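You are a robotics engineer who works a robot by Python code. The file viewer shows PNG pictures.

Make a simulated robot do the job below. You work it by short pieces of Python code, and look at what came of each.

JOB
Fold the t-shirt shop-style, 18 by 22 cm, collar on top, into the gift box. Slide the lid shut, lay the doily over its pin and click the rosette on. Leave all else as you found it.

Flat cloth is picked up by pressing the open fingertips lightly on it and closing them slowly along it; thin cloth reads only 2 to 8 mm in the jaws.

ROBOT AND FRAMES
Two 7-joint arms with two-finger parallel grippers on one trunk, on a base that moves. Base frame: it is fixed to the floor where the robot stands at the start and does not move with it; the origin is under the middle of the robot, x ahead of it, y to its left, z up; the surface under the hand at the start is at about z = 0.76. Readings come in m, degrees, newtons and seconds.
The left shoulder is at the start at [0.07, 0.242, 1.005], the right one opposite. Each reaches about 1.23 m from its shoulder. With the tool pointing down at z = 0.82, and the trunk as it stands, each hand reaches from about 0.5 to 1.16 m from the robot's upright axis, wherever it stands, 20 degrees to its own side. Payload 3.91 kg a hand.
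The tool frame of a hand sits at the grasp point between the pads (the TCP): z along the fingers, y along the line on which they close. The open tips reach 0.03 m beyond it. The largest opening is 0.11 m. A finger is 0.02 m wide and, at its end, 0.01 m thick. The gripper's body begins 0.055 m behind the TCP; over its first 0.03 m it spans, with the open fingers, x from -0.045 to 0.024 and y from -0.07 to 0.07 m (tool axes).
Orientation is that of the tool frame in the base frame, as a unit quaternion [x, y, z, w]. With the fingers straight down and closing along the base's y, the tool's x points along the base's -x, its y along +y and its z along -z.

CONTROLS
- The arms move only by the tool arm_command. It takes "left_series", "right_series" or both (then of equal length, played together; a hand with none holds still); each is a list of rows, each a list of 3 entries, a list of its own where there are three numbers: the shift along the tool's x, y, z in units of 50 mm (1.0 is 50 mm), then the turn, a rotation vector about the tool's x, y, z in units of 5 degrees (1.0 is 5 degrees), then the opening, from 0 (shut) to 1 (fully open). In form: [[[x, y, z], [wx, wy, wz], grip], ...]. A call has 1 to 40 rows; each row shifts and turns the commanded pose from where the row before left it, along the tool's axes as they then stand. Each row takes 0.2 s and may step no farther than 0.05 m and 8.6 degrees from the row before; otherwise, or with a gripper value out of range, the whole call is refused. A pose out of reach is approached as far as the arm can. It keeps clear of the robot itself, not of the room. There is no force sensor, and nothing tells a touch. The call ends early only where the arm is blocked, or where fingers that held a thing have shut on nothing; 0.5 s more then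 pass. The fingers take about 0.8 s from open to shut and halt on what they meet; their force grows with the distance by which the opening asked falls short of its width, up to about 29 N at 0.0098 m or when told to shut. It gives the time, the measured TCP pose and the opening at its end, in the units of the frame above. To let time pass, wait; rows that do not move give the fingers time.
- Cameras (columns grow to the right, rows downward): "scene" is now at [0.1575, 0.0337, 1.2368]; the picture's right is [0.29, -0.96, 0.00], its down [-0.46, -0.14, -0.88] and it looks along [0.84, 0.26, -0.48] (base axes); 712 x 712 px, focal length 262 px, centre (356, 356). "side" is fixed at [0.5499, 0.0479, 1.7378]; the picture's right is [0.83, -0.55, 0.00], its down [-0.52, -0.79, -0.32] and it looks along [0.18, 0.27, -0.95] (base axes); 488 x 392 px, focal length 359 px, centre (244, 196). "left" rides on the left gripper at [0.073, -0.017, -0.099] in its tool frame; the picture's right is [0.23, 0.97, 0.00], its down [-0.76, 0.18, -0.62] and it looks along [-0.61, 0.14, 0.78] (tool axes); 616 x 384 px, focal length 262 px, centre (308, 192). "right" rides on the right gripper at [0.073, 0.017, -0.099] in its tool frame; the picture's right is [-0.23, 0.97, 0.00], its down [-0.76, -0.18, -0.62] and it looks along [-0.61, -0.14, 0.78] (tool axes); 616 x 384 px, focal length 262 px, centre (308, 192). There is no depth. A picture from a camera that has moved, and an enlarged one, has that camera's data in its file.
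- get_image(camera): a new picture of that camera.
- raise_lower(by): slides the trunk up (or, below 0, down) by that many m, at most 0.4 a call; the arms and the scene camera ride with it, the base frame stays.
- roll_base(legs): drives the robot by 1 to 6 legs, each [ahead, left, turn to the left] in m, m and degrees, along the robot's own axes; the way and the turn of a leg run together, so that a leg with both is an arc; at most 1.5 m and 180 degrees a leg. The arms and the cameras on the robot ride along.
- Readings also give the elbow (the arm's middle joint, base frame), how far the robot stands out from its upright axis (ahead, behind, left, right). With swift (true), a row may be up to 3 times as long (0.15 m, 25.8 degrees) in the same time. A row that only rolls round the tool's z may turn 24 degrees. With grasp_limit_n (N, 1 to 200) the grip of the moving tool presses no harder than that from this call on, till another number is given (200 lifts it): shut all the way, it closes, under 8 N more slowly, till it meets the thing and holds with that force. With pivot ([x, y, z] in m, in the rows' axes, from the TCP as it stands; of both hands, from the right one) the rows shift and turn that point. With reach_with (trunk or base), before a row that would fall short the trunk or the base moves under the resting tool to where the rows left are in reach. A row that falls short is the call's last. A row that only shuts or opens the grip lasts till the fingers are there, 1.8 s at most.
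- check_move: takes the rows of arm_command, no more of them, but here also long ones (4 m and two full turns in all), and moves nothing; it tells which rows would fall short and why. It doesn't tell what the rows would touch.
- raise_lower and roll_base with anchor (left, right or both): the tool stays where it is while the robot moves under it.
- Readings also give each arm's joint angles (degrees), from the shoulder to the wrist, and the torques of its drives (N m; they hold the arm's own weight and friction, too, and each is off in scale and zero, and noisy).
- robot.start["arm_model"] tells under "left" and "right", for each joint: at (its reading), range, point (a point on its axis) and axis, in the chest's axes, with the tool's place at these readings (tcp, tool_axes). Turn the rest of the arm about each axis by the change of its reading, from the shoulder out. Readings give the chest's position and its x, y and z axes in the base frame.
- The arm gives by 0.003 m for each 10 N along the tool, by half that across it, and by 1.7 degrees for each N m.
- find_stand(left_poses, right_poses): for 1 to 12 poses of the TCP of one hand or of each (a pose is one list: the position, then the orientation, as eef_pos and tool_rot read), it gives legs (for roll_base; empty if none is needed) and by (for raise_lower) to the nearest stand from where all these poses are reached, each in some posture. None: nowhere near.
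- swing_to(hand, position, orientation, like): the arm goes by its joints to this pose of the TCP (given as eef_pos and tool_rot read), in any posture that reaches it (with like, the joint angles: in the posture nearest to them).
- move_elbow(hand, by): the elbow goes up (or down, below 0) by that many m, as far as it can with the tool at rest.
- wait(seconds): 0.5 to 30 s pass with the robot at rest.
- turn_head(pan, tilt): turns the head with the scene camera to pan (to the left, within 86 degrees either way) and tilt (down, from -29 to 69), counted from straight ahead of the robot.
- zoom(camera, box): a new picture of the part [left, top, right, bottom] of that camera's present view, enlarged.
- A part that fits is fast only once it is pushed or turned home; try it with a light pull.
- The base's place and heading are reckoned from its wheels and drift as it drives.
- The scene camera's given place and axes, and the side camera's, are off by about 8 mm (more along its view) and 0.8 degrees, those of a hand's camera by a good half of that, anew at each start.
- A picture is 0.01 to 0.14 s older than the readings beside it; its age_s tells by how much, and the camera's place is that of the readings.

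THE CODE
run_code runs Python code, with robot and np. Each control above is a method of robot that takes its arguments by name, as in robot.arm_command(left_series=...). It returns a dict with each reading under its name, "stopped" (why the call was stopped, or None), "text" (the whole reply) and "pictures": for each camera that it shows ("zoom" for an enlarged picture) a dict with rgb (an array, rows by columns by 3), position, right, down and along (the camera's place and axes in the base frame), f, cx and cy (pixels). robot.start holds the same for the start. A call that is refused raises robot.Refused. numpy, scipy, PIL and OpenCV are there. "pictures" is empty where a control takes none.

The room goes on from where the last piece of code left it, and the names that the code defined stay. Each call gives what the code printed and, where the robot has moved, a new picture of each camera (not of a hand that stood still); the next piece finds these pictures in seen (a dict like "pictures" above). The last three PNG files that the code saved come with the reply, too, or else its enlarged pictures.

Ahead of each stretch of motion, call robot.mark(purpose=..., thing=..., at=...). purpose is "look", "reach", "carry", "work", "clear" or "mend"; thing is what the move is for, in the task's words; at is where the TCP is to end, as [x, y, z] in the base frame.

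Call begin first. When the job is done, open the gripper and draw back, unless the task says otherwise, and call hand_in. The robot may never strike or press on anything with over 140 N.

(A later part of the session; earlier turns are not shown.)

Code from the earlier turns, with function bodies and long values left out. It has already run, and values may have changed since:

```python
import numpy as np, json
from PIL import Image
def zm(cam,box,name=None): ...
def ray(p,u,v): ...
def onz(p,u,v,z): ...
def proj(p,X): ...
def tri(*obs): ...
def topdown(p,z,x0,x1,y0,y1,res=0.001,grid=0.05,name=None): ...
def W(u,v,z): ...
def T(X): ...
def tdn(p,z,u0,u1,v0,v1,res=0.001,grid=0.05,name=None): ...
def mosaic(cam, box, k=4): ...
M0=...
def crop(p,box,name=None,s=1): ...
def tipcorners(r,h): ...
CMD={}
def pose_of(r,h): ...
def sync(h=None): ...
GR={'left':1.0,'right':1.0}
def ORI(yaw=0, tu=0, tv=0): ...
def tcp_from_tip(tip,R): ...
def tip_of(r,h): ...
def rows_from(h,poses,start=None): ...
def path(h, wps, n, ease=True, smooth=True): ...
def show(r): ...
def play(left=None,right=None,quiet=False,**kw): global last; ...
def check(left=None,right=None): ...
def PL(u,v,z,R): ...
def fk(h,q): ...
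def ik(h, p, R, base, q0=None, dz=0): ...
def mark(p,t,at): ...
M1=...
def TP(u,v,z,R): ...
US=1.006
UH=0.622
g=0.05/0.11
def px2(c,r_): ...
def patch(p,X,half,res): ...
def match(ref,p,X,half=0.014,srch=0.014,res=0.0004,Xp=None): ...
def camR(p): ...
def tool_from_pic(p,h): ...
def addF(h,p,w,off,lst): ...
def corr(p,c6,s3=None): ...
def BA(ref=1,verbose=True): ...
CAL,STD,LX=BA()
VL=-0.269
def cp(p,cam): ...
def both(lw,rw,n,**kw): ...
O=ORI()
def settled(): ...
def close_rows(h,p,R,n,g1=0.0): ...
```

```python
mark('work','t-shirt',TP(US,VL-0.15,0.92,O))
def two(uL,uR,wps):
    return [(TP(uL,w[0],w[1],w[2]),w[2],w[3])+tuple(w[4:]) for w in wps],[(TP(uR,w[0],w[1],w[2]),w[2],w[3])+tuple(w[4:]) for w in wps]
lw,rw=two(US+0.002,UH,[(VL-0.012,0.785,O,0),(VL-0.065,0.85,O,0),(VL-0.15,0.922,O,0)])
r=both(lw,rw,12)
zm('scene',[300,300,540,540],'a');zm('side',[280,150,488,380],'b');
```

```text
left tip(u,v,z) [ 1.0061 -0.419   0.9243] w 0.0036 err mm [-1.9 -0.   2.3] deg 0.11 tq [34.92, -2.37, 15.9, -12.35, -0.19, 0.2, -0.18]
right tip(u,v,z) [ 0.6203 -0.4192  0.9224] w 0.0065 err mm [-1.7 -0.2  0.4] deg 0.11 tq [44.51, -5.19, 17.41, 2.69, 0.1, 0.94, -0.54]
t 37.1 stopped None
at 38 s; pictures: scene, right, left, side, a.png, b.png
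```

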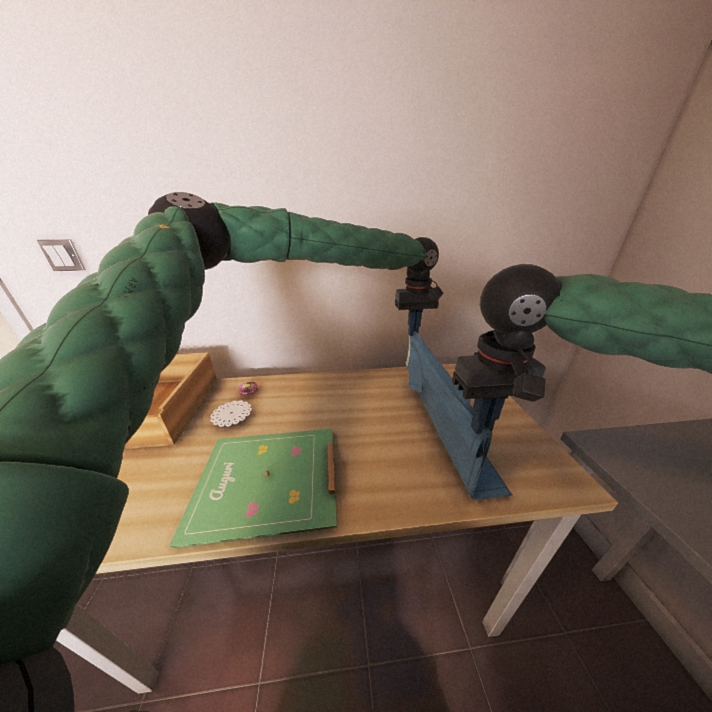

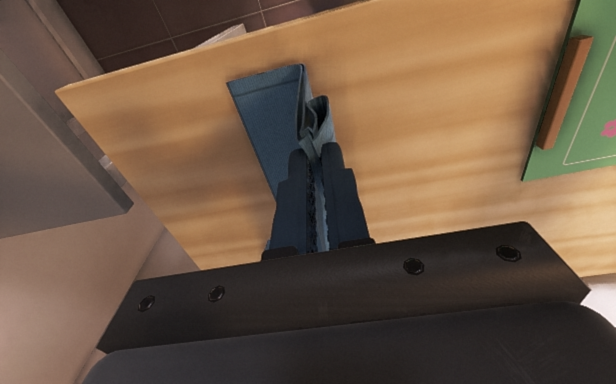

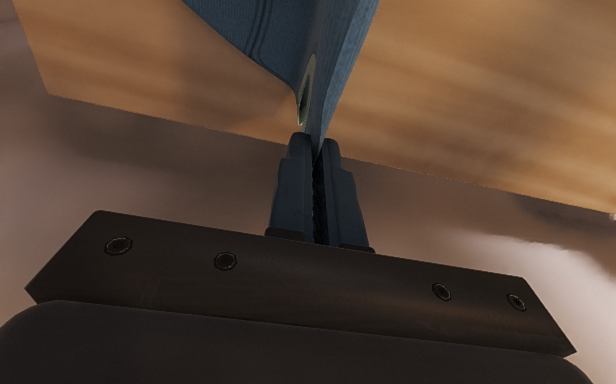

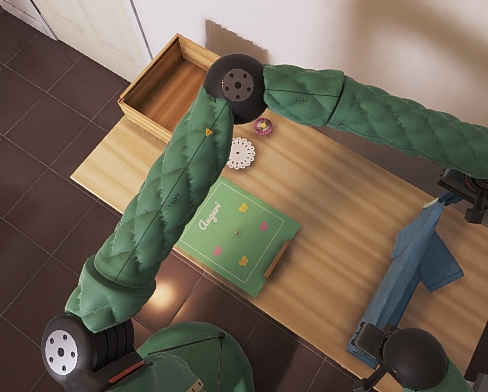

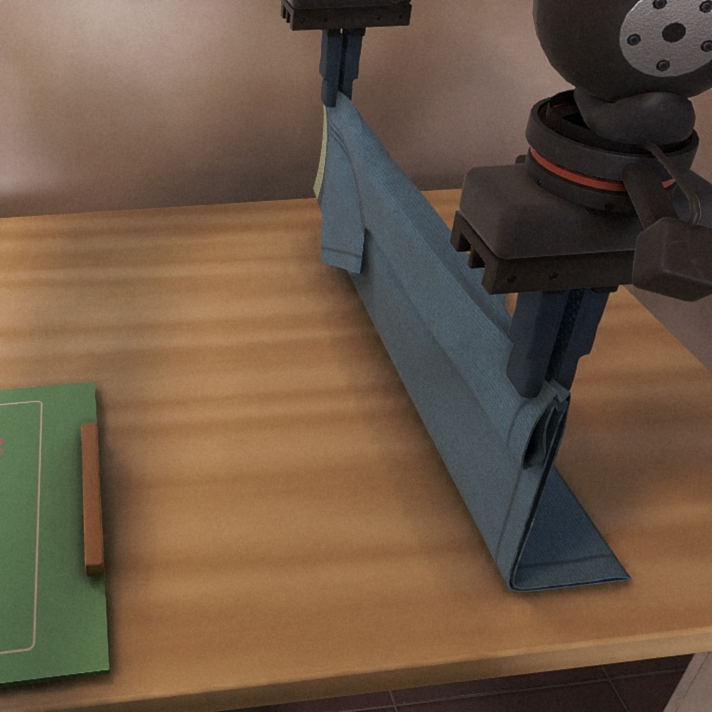

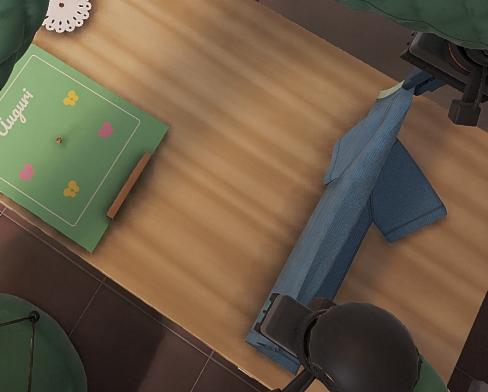

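```python
ZT=0.757
O1=ORI(0,-10);O2=ORI(0,-24);O3=ORI(0,-30)
lw,rw=two(US+0.002,UH,[(-0.400,ZT+0.146,ORI(0,-3),0),(-0.345,ZT+0.098,ORI(0,-12),0),(-0.297,ZT+0.050,O2,0),(-0.266,ZT+0.019,O3,0),(-0.247,ZT+0.013,O3,0)])
Lw=path('left',lw,16);Rw=path('right',rw,16)
c=check(Lw,Rw)
if 'every row is in reach' in c['text']:
    mark('work','t-shirt',Lw[-1][0])
    r=play(Lw,Rw)
    zm('scene',[300,340,540,540],'a');zm('side',[280,150,488,380],'b');zm('right',[160,60,460,247],'c');
```

```text
left_series max step 0.409829572633645 3.343772333734636
right_series max step 0.40982957263364433 3.343772333734636
every row is in reach
left tip(u,v,z) [ 1.0066 -0.2474  0.772 ] w 0.0036 err mm [-1.4 -0.4  1.9] deg 0.16 tq [27.74, -6.23, 18.1, -4.91, 0.04, 0.52, -0.11]
right tip(u,v,z) [ 0.6203 -0.2471  0.7707] w 0.0061 err mm [-1.7 -0.1  0.7] deg 0.15 tq [49.48, 0.15, 18.73, 3.52, 0.0, 0.53, -0.53]
t 42.1 stopped None
at 42 s; pictures: scene, right, left, side, a.png, b.png, c.png
```

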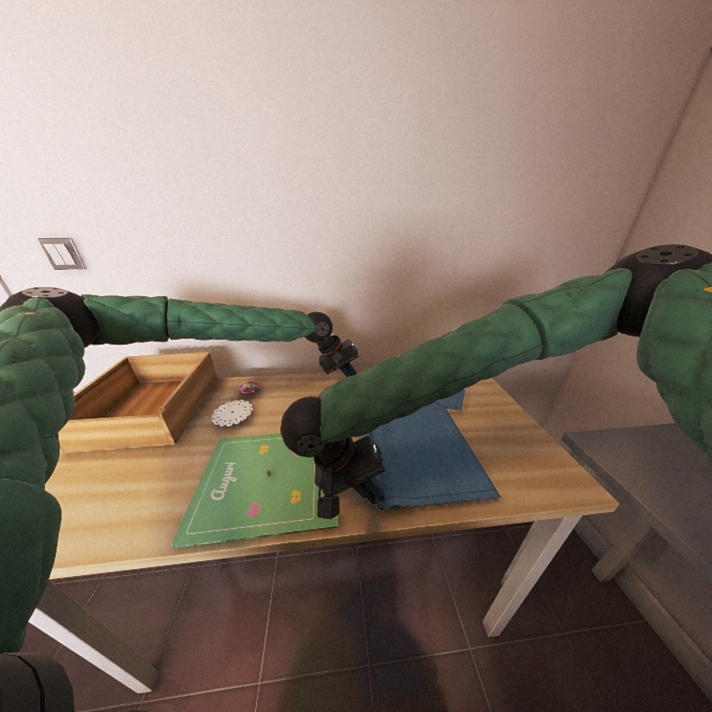

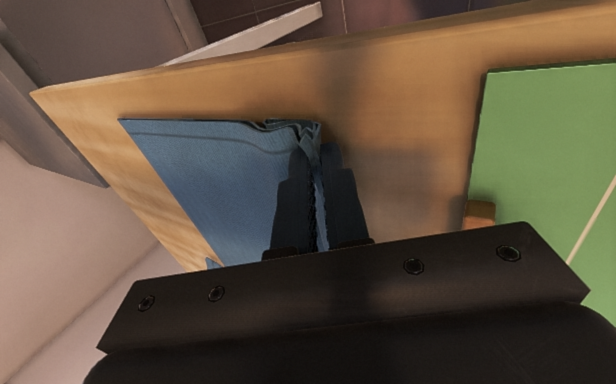

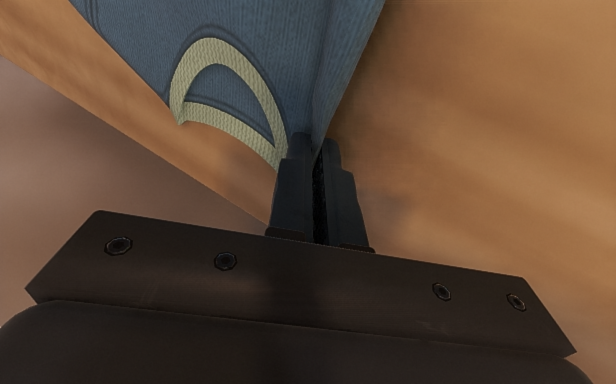

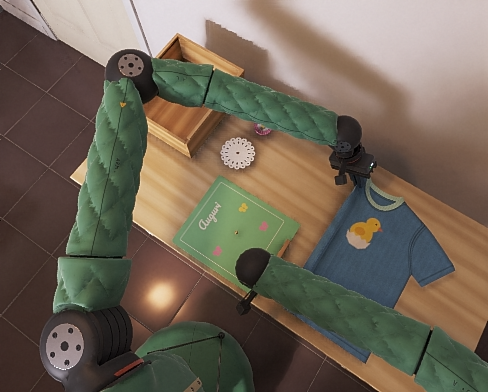

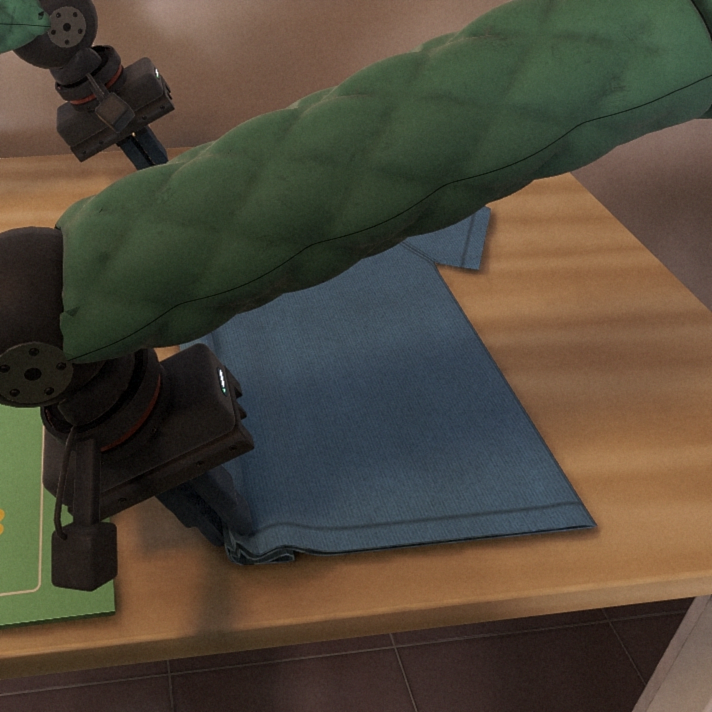

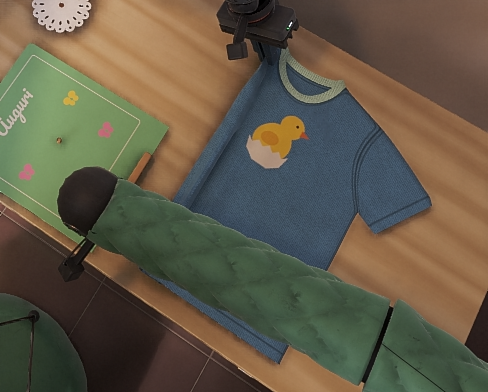

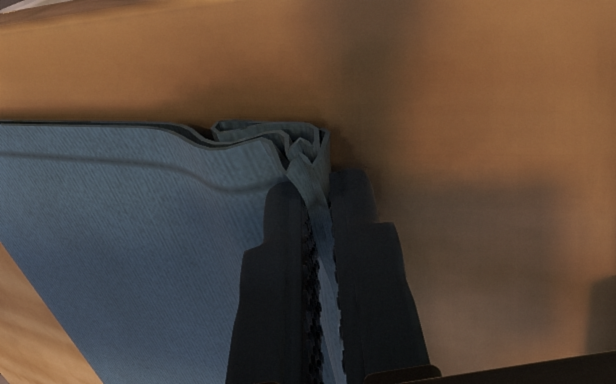

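```python
mark('clear','t-shirt',TP(US,-0.21,0.805,O3))
lw,rw=two(US+0.002,UH,[(-0.238,ZT+0.019,O3,0.026/0.11,1),(-0.212,ZT+0.047,O3,0.036/0.11,2)])
r=play(path('left',lw,7),path('right',rw,7),quiet=True)
mark('reach','t-shirt',TP(US,-0.412,0.762,O))
lw,rw=two(US+0.001,UH+0.001,[(-0.235,ZT+0.075,ORI(0,-24),0.04/0.11),(-0.33,ZT+0.085,ORI(0,-10),0.045/0.11),(-0.412,ZT+0.06,O,0.045/0.11)])
r=both(lw,rw,9)
m=mosaic('side',[260,150,488,392],3);tdn(cp(m,'side'),0.764,0.55,1.12,-0.63,-0.13,res=0.0007,name='a');
zm('scene',[320,350,520,530],'b');zm('scene',[350,480,410,525],'c');
```

```text
left tip(u,v,z) [ 1.0054 -0.4126  0.8198] w 0.0443 err mm [-1.6 -0.7  2.8] deg 0.11 tq [35.7, -1.75, 15.98, -10.1, -0.08, 0.1, -0.16]
right tip(u,v,z) [ 0.6211 -0.4124  0.8178] w 0.0441 err mm [-2.  -0.4  0.8] deg 0.29 tq [46.45, -4.95, 17.28, 5.76, 0.31, 0.84, -0.36]
t 47.4 stopped None
at 47 s; pictures: scene, right, left, side, a.png, b.png, c.png
```

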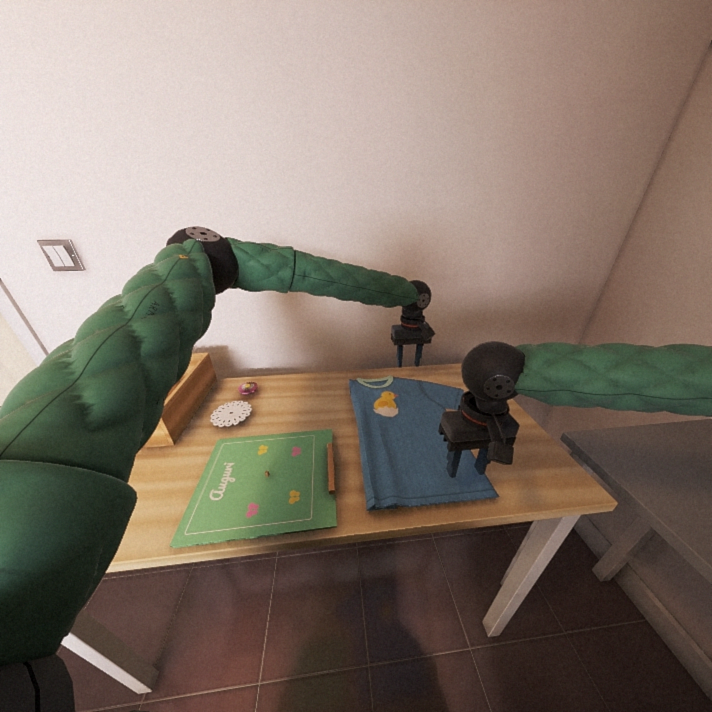

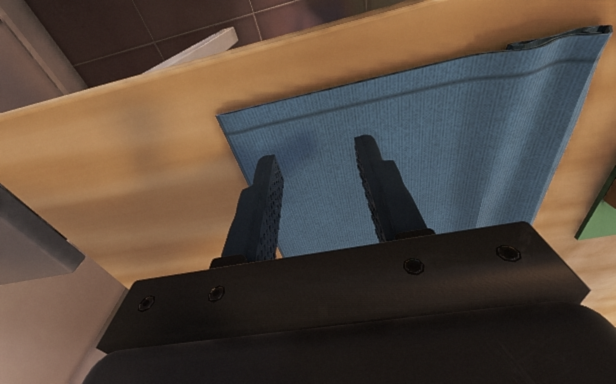

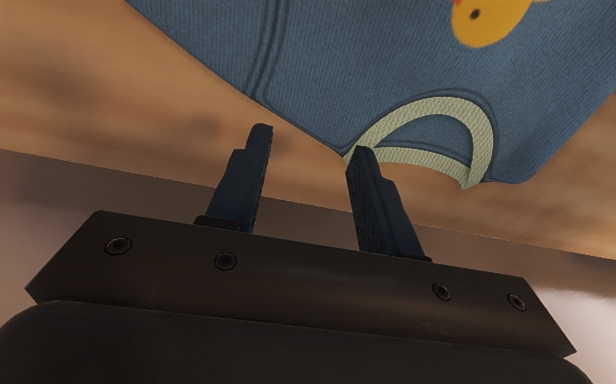

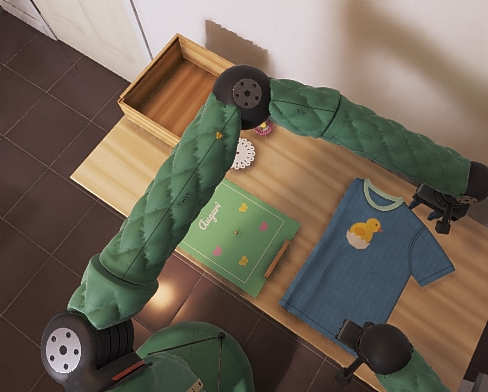

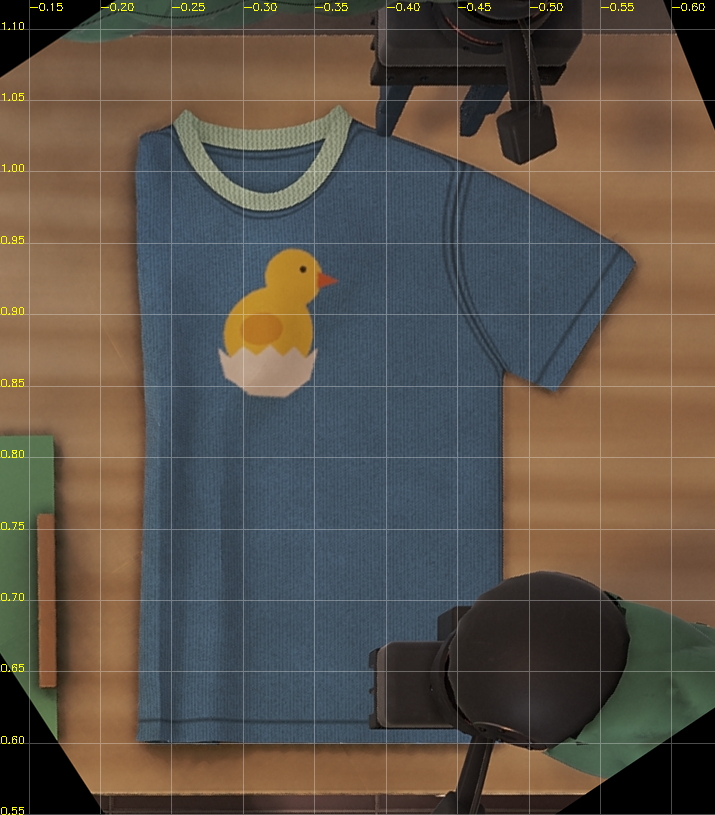

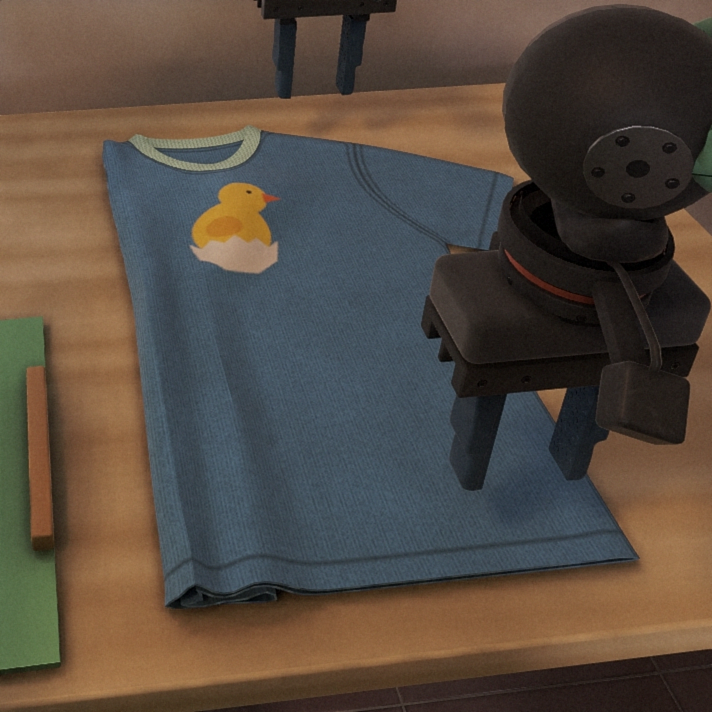

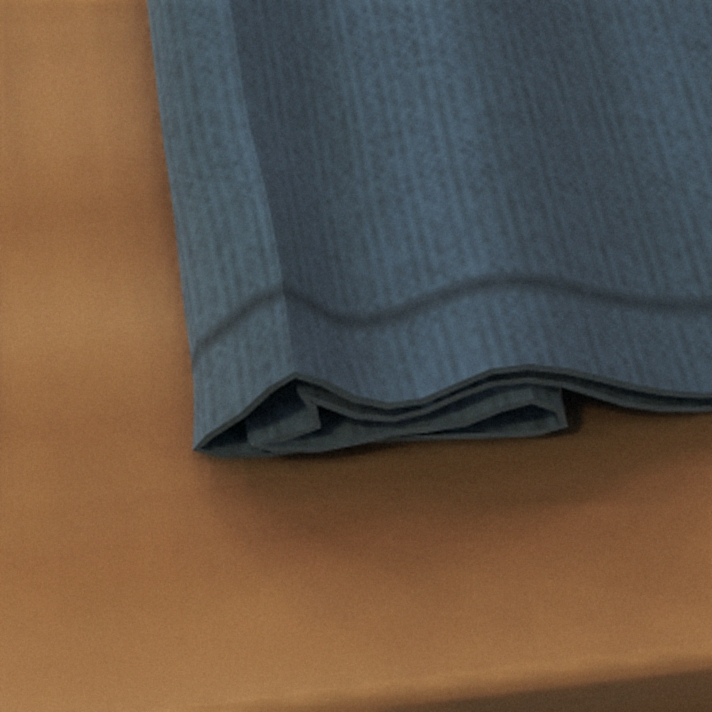

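```python
VR=-0.409
mark('reach','t-shirt',TP(US,VR,0.762,O))
lw=[(TP(US,VR,0.772,O),O,g,0.7),(TP(US,VR,0.7587,O),O,g,1)];rw=[(TP(UH+0.001,VR,0.772,O),O,g,0.7),(TP(UH+0.001,VR,0.760,O),O,g,1)]
r=both(lw,rw,6)
mark('work','t-shirt',TP(US,VR,0.762,O))
r=play(close_rows('left',CMD['left'][0],O,11),close_rows('right',CMD['right'][0],O,11))
m=zm('side',[260,160,488,388]);tdn(cp(m,'side'),0.764,0.55,1.12,-0.63,-0.13,res=0.0007,name='a');zm('left',[220,90,420,215],'b');zm('right',[220,90,420,215],'c');
```

```text
left tip(u,v,z) [ 1.0053 -0.409   0.7621] w 0.0483 err mm [-0.8 -0.1  3.4] deg 0.32 tq [34.58, -2.29, 15.6, -9.83, -0.09, 0.05, -0.17]
right tip(u,v,z) [ 0.6212 -0.4088  0.7628] w 0.049 err mm [-1.9  0.1  2.8] deg 0.35 tq [45.51, -5.09, 16.18, 5.14, -0.11, 0.81, -0.21]
t 49.3 stopped None
left tip(u,v,z) [ 1.0048 -0.4092  0.7625] w 0.0057 err mm [-1.2 -0.3  3.8] deg 0.16 tq [34.23, -2.08, 14.82, -8.57, -0.08, 0.07, -0.08]
right tip(u,v,z) [ 0.6212 -0.4089  0.7629] w 0.0051 err mm [-1.9 -0.   2.9] deg 0.34 tq [44.36, -5.63, 17.17, 7.12, 0.04, 0.91, -0.1]
t 63.3 stopped None
at 63 s; pictures: scene, right, left, side, a.png, b.png, c.png
```

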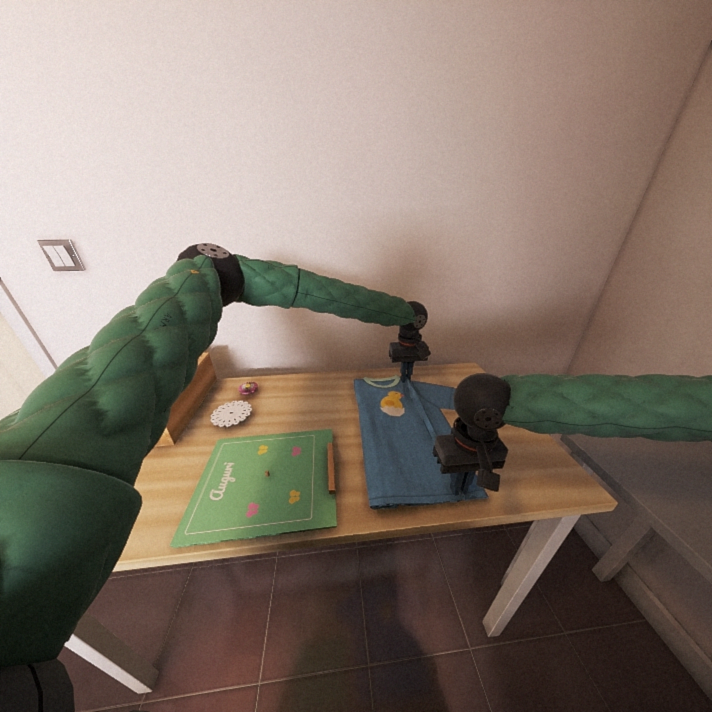

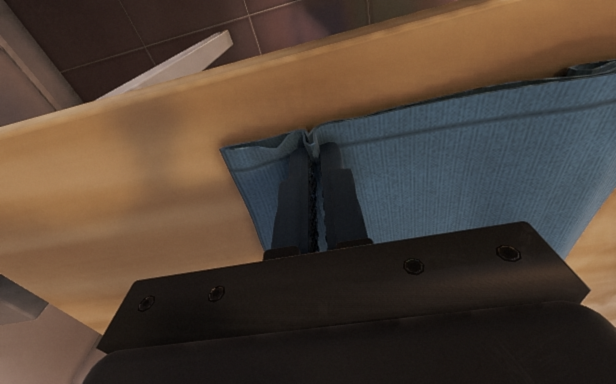

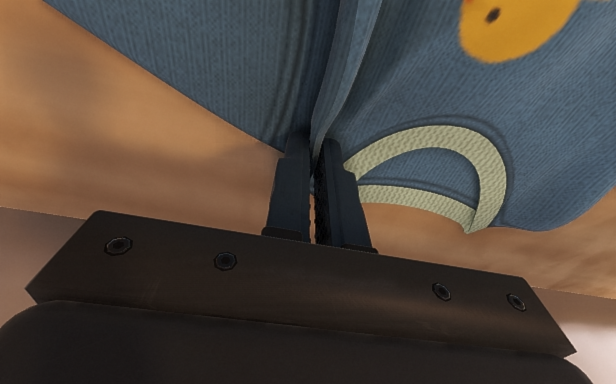

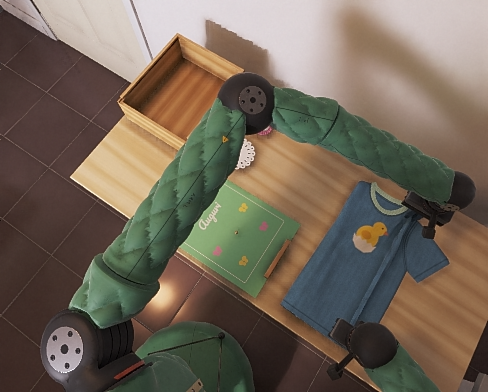

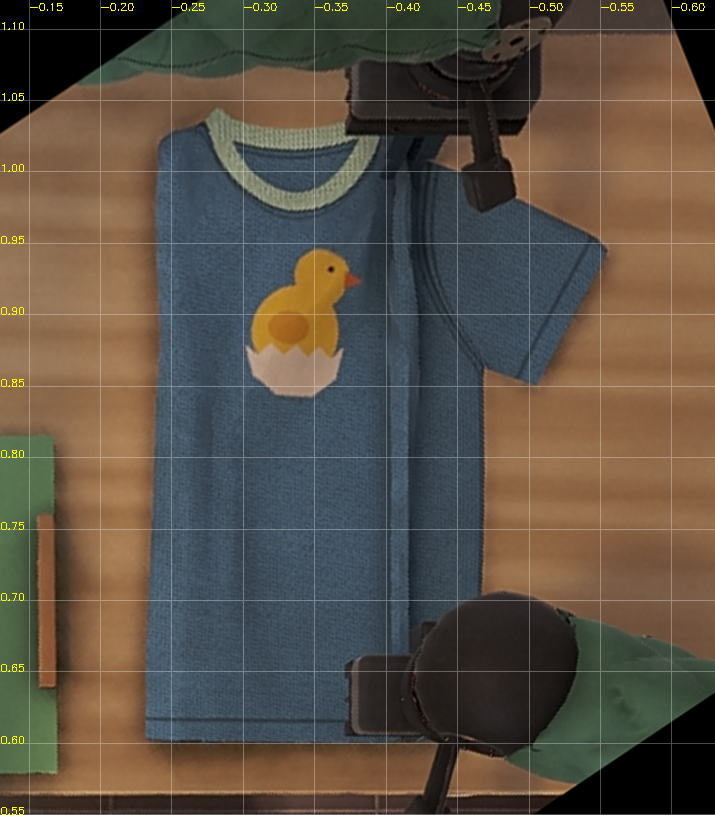

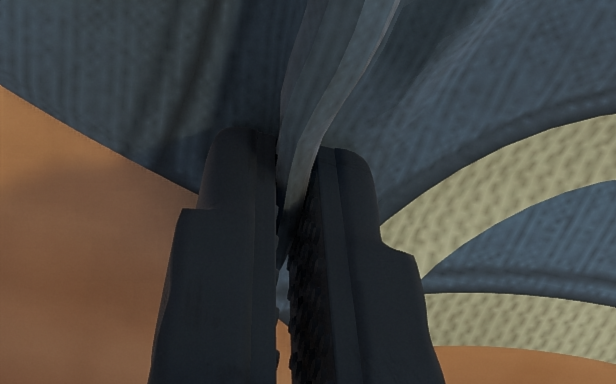

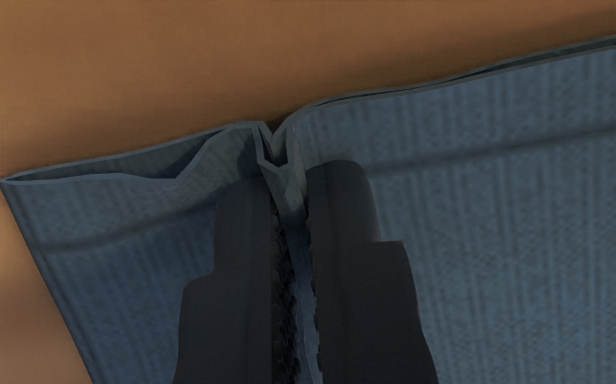

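```python
mark('work','t-shirt',TP(US,-0.25,0.913,O))
lw,rw=two(US+0.001,UH,[(VR+0.009,0.787,O,0),(VR+0.062,0.852,O,0),(VR+0.158,0.913,O,0)])
r=both(lw,rw,12)
zm('scene',[300,320,520,540],'a');zm('side',[260,150,488,380],'b');zm('right',[160,30,460,217],'c');
```

```text
left tip(u,v,z) [ 1.0055 -0.2504  0.9153] w 0.0049 err mm [-1.5  0.6  2.3] deg 0.11 tq [30.8, -9.07, 16.9, -10.35, -0.1, 0.19, -0.09]
right tip(u,v,z) [ 0.6201 -0.2501  0.9136] w 0.0032 err mm [-1.9  0.8  0.6] deg 0.32 tq [47.16, -3.77, 17.74, 1.64, 0.07, 0.94, -0.26]
t 66.8 stopped None
at 67 s; pictures: scene, right, left, side, a.png, b.png, c.png
```

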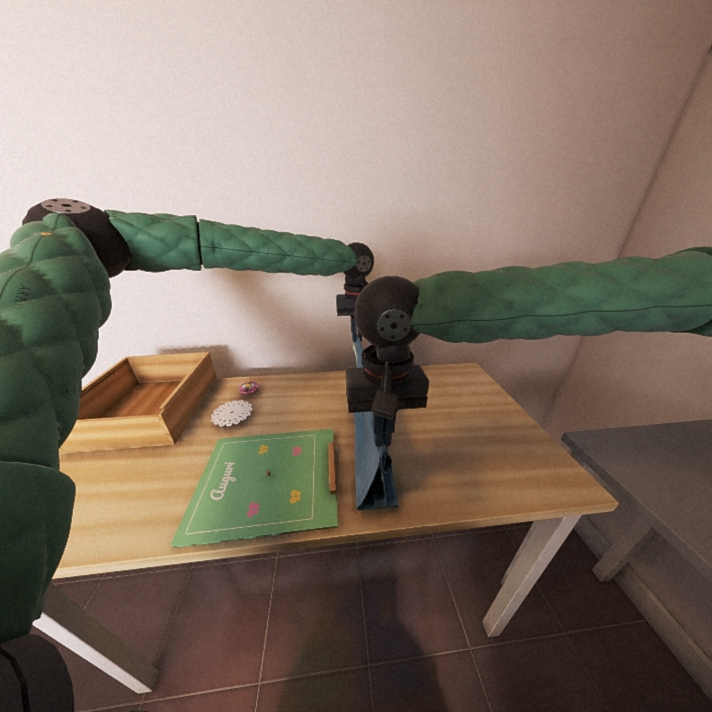

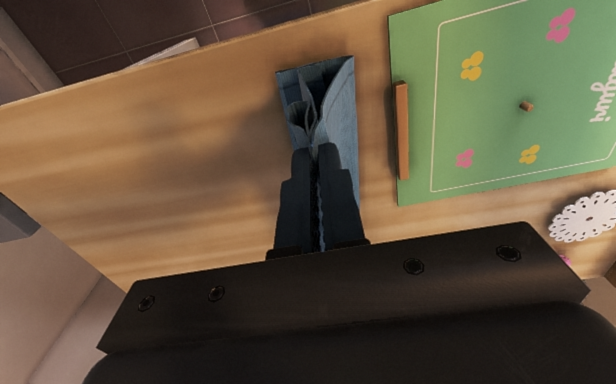

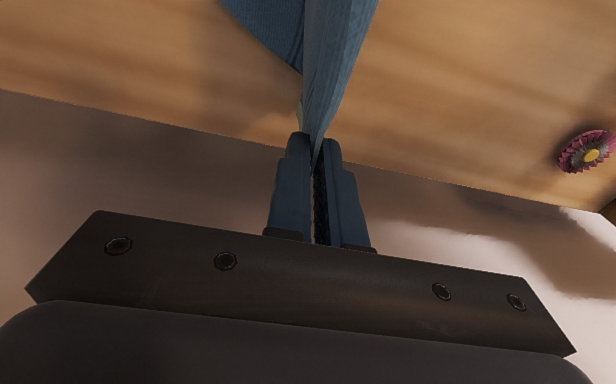

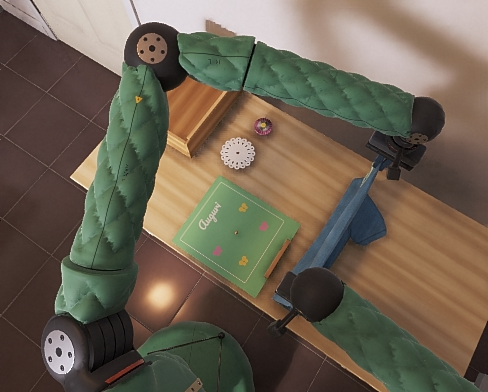

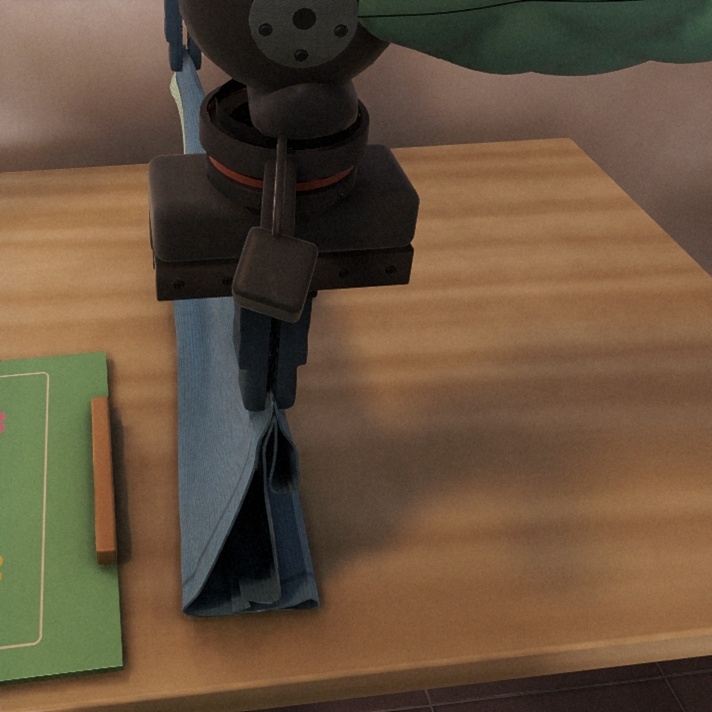

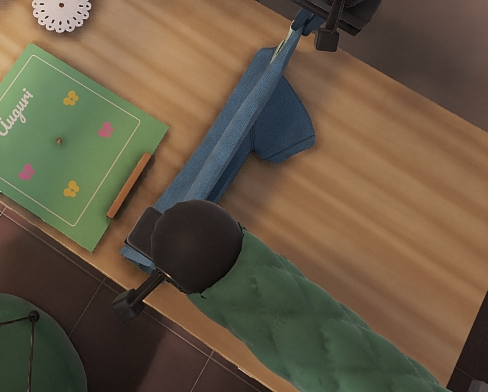

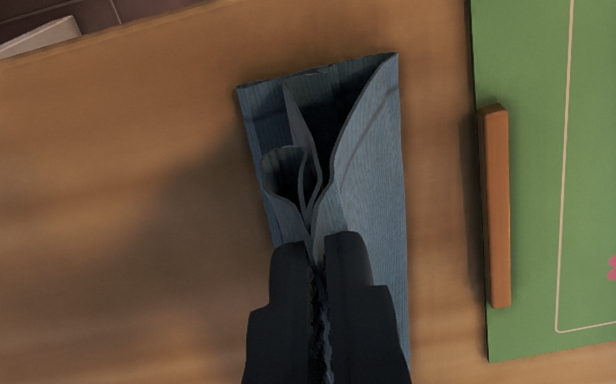

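```python
zm('side',[320,160,410,250],'a');zm('left',[180,0,420,150],'b');
m=mosaic('side',[260,150,420,320],4);tdn(cp(m,'side'),0.762,0.55,1.12,-0.5,-0.13,res=0.0007,name='c');
```

```text
at 67 s; pictures: a.png, b.png, c.png
```

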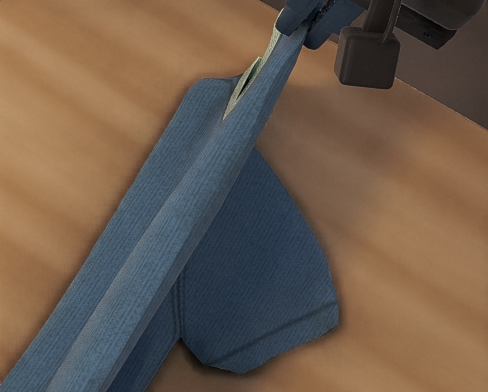

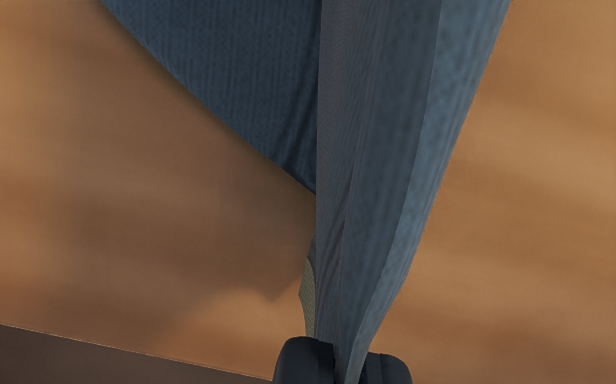

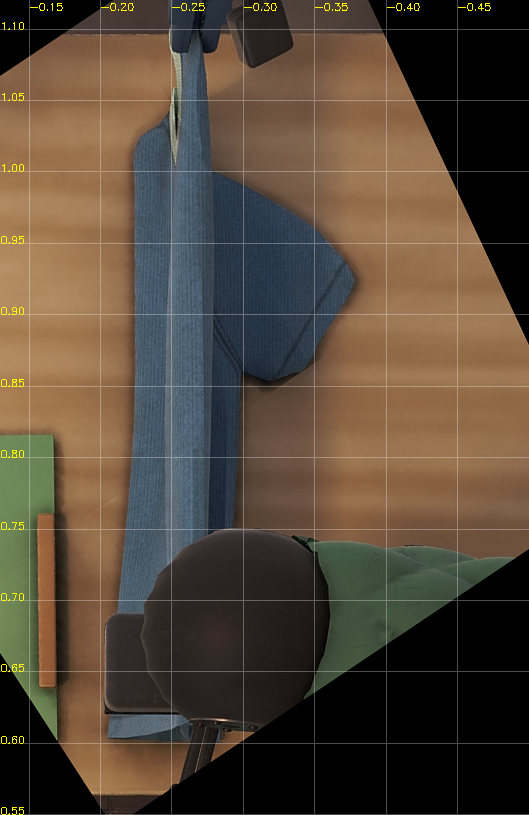

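```python
O4=ORI(0,30)
lw,rw=two(US+0.001,UH,[(-0.272,ZT+0.139,ORI(0,3),0),(-0.305,ZT+0.098,ORI(0,12),0),(-0.337,ZT+0.056,ORI(0,23),0),(-0.368,ZT+0.022,O4,0),(-0.387,ZT+0.014,O4,0)])
Lw=path('left',lw,16);Rw=path('right',rw,16)
c=check(Lw,Rw)
if 'every row is in reach' in c['text']:
    mark('work','t-shirt',Lw[-1][0])
    r=play(Lw,Rw)
    m=mosaic('side',[260,150,460,380],3);tdn(cp(m,'side'),0.766,0.55,1.12,-0.55,-0.13,res=0.0007,name='a');zm('scene',[320,350,520,530],'b');zm('right',[200,40,560,264],'c');
```

```text
left_series max step 0.3544298116218908 3.3829800556186154
right_series max step 0.3544298116218937 3.382980055618619
every row is in reach
left tip(u,v,z) [ 1.0059 -0.388   0.7729] w 0.0036 err mm [-1.2 -0.9  1.9] deg 0.34 tq [37.15, 0.69, 13.25, -12.76, -0.16, -0.26, -0.16]
right tip(u,v,z) [ 0.6199 -0.387   0.7716] w 0.0032 err mm [-2.1 -0.   0.6] deg 0.09 tq [45.45, -3.26, 19.14, 6.18, 0.31, 1.01, -0.34]
t 71.4 stopped None
at 72 s; pictures: scene, right, left, side, a.png, b.png, c.png
```

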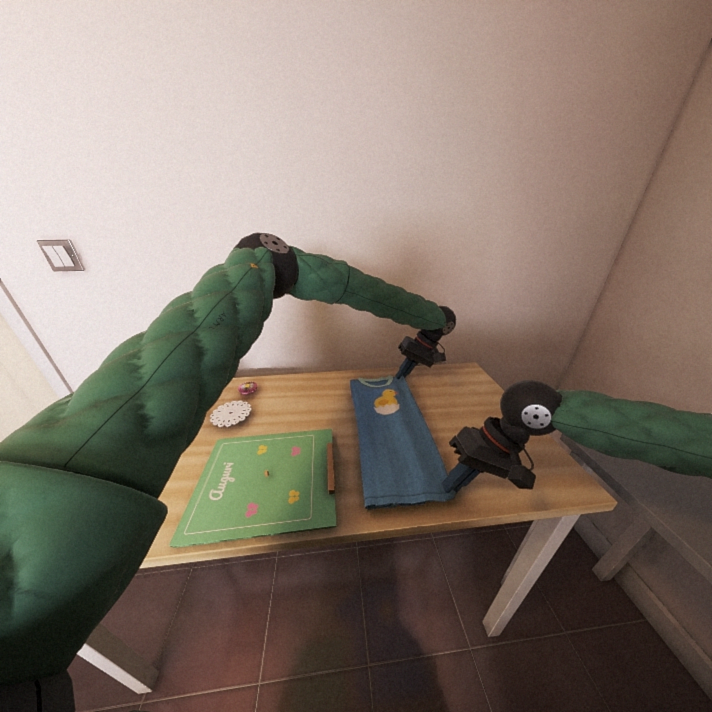

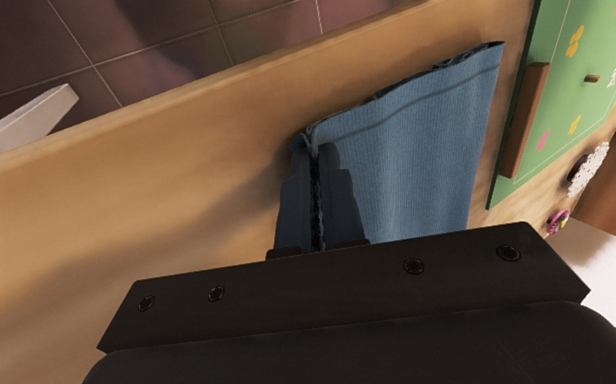

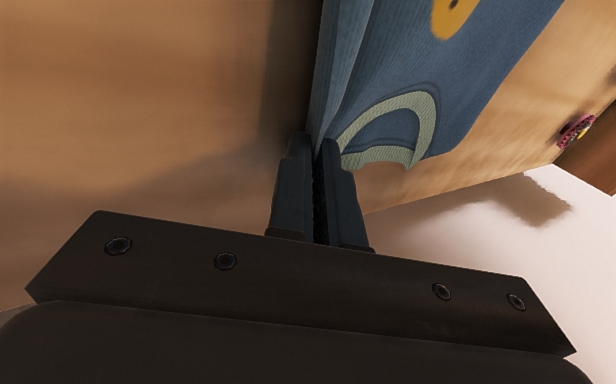

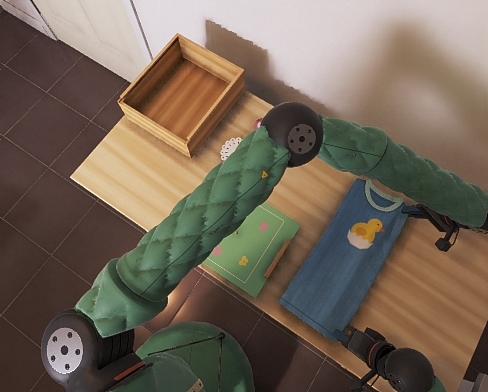

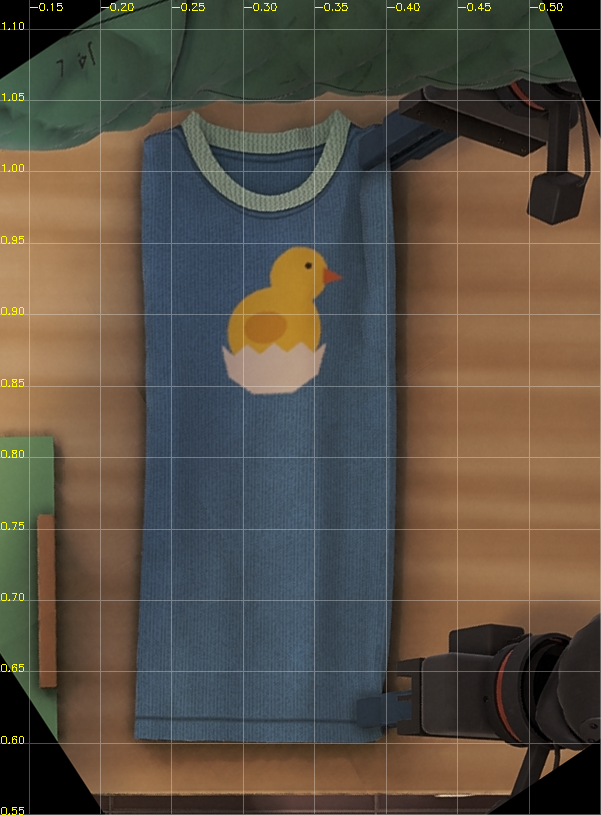

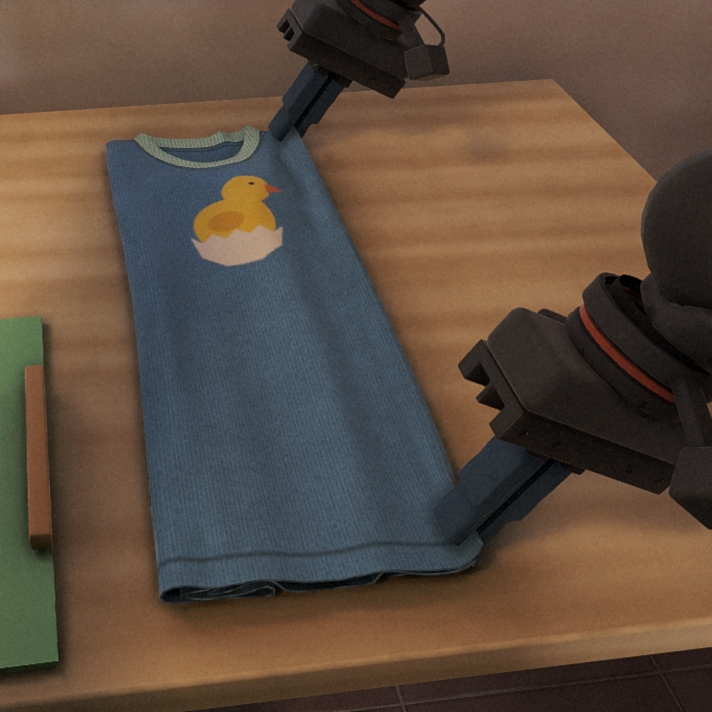

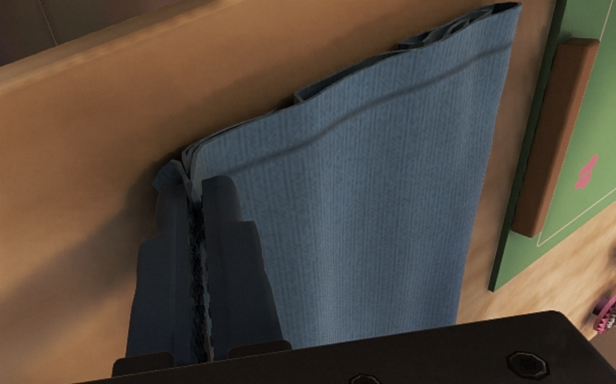

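```python
BS=mosaic('side',[105,22,260,170],6)
Image.fromarray(BS['rgb']).save('a.png')
BC=crop(M1['scene'],[0,20,800,480],'b',1.5)
BC0=crop(M0['scene'],[40,30,700,440],'c',1.5)
```

```text
at 72 s; pictures: a.png, b.png, c.png
```

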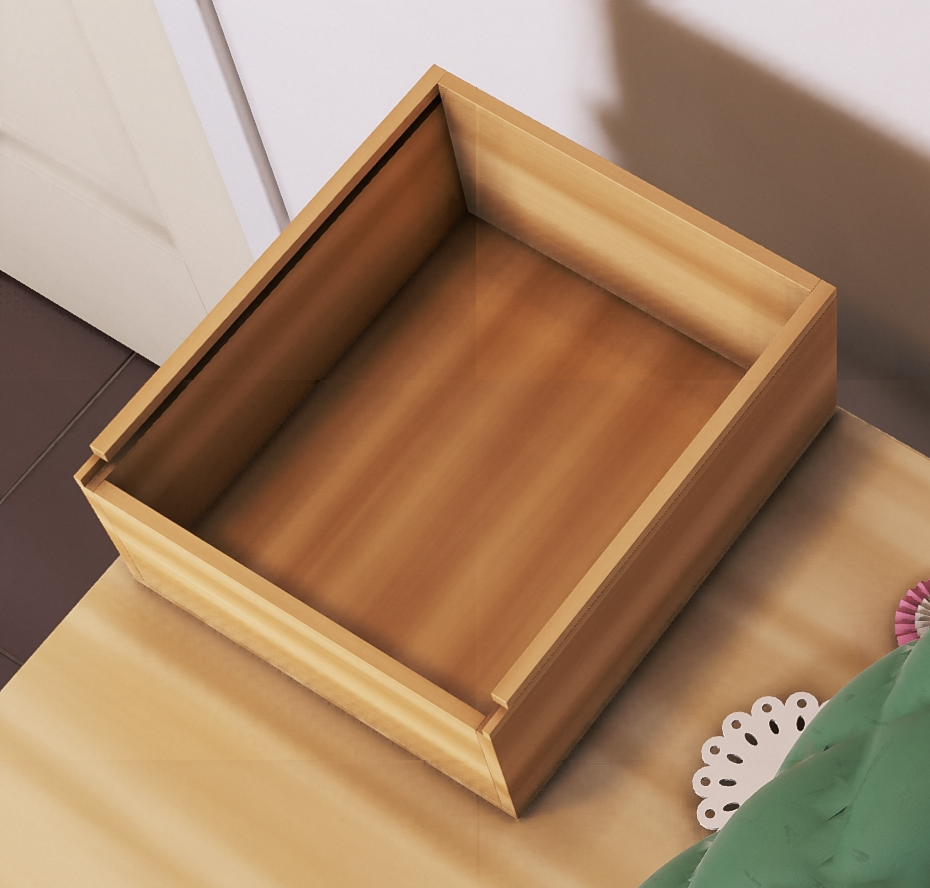

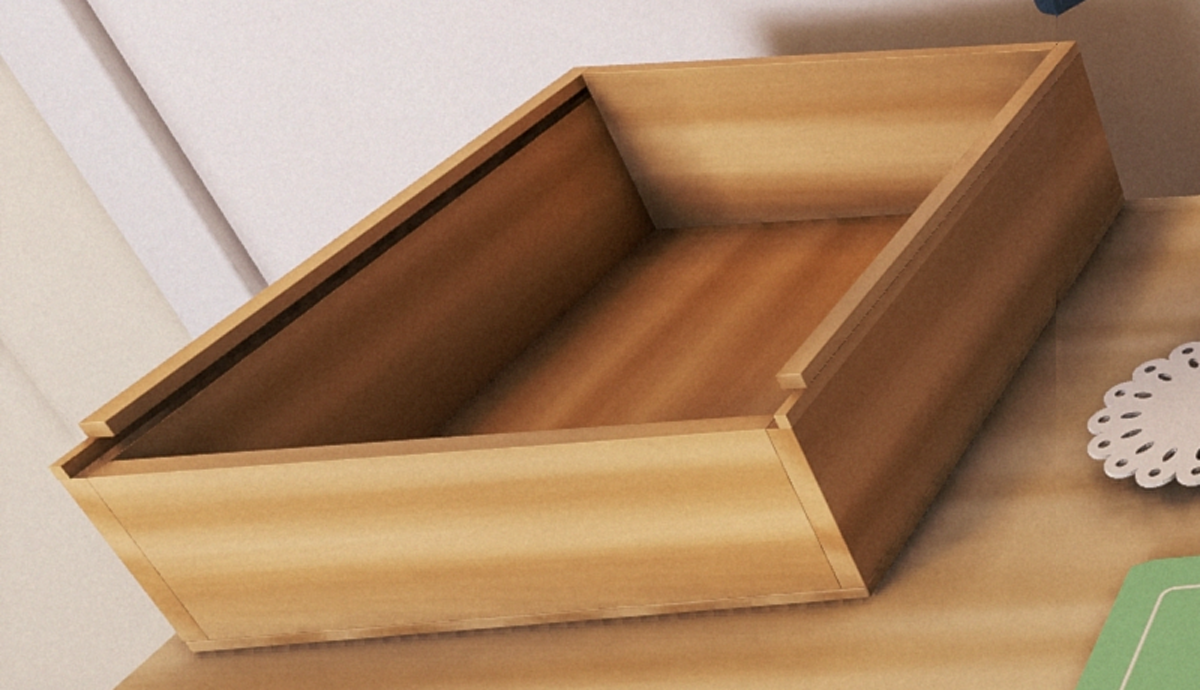

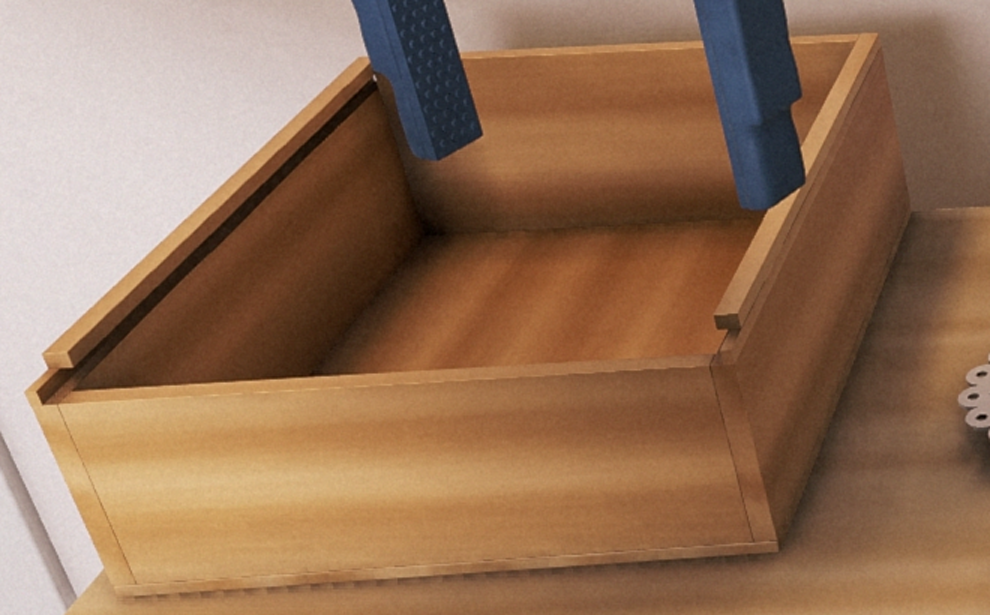

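```python
a_=cp(BS,'side');b_=cp(BC,'scene');c_=corr(BC0,CAL['scene'],STD[0])
BOXOBS={
'far left top out':((435,64),(573,68),(360,57)),
'far right top out':((836,288),(1074,41),(877,33)),
'far left floor':((469,211),(657,229),(428,235)),
'near right bottom':((518,818),(869,597),(778,551)),
'near left bottom':(None,(193,651),(118,596)),
'rail L end out top':((89,446),(80,423),(43,354)),
'rail L end in top':((104,455),(104,421),(69,352)),
'rail R end in top':((491,693),(778,376),(714,317)),
'rail R end out top':((506,702),(802,375),(738,315)),
'near wall top L':((94,491),(91,477),(58,405)),
'near wall top R':((476,729),(766,430),(710,366)),
'lip L out top':((74,477),(51,466),(26,392)),
'far right bottom':((836,412),(1124,203),(912,214)),
}
BX={}
for n,o in BOXOBS.items():
    X,e=tri(*[(p,*uv) for p,uv in zip((a_,b_,c_),o) if uv]);BX[n]=X;print(n,T(X),round(e,4))
```

```text
far left top out [1.0933 0.4548 0.8586] 0.0007
far right top out [1.0934 0.21   0.8595] 0.0008
far left floor [1.0847 0.4452 0.7644] 0.0003
near right bottom [0.8094 0.2096 0.7581] 0.0004
near left bottom [0.8089 0.455  0.758 ] 0.0002
rail L end out top [0.8227 0.4539 0.8589] 0.0004
rail L end in top [0.8224 0.4448 0.8593] 0.0002
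rail R end in top [0.8242 0.2178 0.8579] 0.0004
rail R end out top [0.8242 0.2092 0.858 ] 0.0003
near wall top L [0.8094 0.4462 0.8448] 0.0005
near wall top R [0.8096 0.2183 0.8451] 0.0003
lip L out top [0.8077 0.4538 0.8522] 0.0003
far right bottom [1.0933 0.2096 0.758 ] 0.0006
at 72 s; pictures: none, as the robot has not moved
```

```python
OL=ORI(-90);OR_=ORI(90);UM=0.813;g2=0.062/0.11
print(T(OL.apply([1,0,0])),T(OR_.apply([1,0,0])))
lw,rw=two(US+0.001,UH,[(-0.397,ZT+0.020,O4,0.026/0.11,1),(-0.423,ZT+0.050,O4,0.036/0.11,2)])
La=path('left',lw,7);Ra=path('right',rw,7)
sv=dict(CMD),dict(GR)
CMD['left']=La[-1][:2];CMD['right']=Ra[-1][:2];GR['left']=GR['right']=La[-1][2]
Lb=path('left',[(TP(0.995,-0.405,ZT+0.085,ORI(-12,21)),ORI(-12,21),0.4,0.2),(TP(0.915,-0.285,ZT+0.10,ORI(-62,4)),ORI(-62,4),0.5,0.62),(TP(UM,-0.245,ZT+0.07,OL),OL,g2,1)],18)
Rb=path('right',[(TP(0.63,-0.435,ZT+0.085,ORI(14,21)),ORI(14,21),0.4,0.2),(TP(0.71,-0.43,ZT+0.10,ORI(62,4)),ORI(62,4),0.5,0.62),(TP(UM,-0.391,ZT+0.07,OR_),OR_,g2,1)],18)
CMD,GR=sv
c=check(La+Lb,Ra+Rb)
if 'every row is in reach' in c['text']:
    mark('clear','t-shirt',La[-1][0]);play(La,Ra,quiet=True)
    mark('reach','t-shirt',TP(UM,-0.245,0.768,OL));r=play(Lb,Rb)
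    tdn(cp(mosaic('left',[0,0,616,260],2),'left'),0.768,0.55,1.12,-0.5,-0.13,res=0.0007,name='a');tdn(cp(mosaic('right',[0,0,616,260],2),'right'),0.768,0.55,1.12,-0.5,-0.13,res=0.0007,name='b');zm('scene',[320,350,520,530],'c');
```

```text
[-0.  1.  0.] [-0. -1.  0.]
left_series max step 0.6384246149133539 9.313393356872437
right_series max step 0.36817311107465 8.980471738310849
every row is in reach
Traceback (most recent call last):
  File "code28", line 14, in <module>
    mark('reach','t-shirt',TP(UM,-0.245,0.768,OL));r=play(Lb,Rb)
                                                     ~~~~^^^^^^^
  File "code8", line 45, in play
    r=robot.arm_command(**a,**kw);last=r
Refused: row 7 steps farther than a row can; nothing moved
at 74 s; pictures: scene, right, left, side
```

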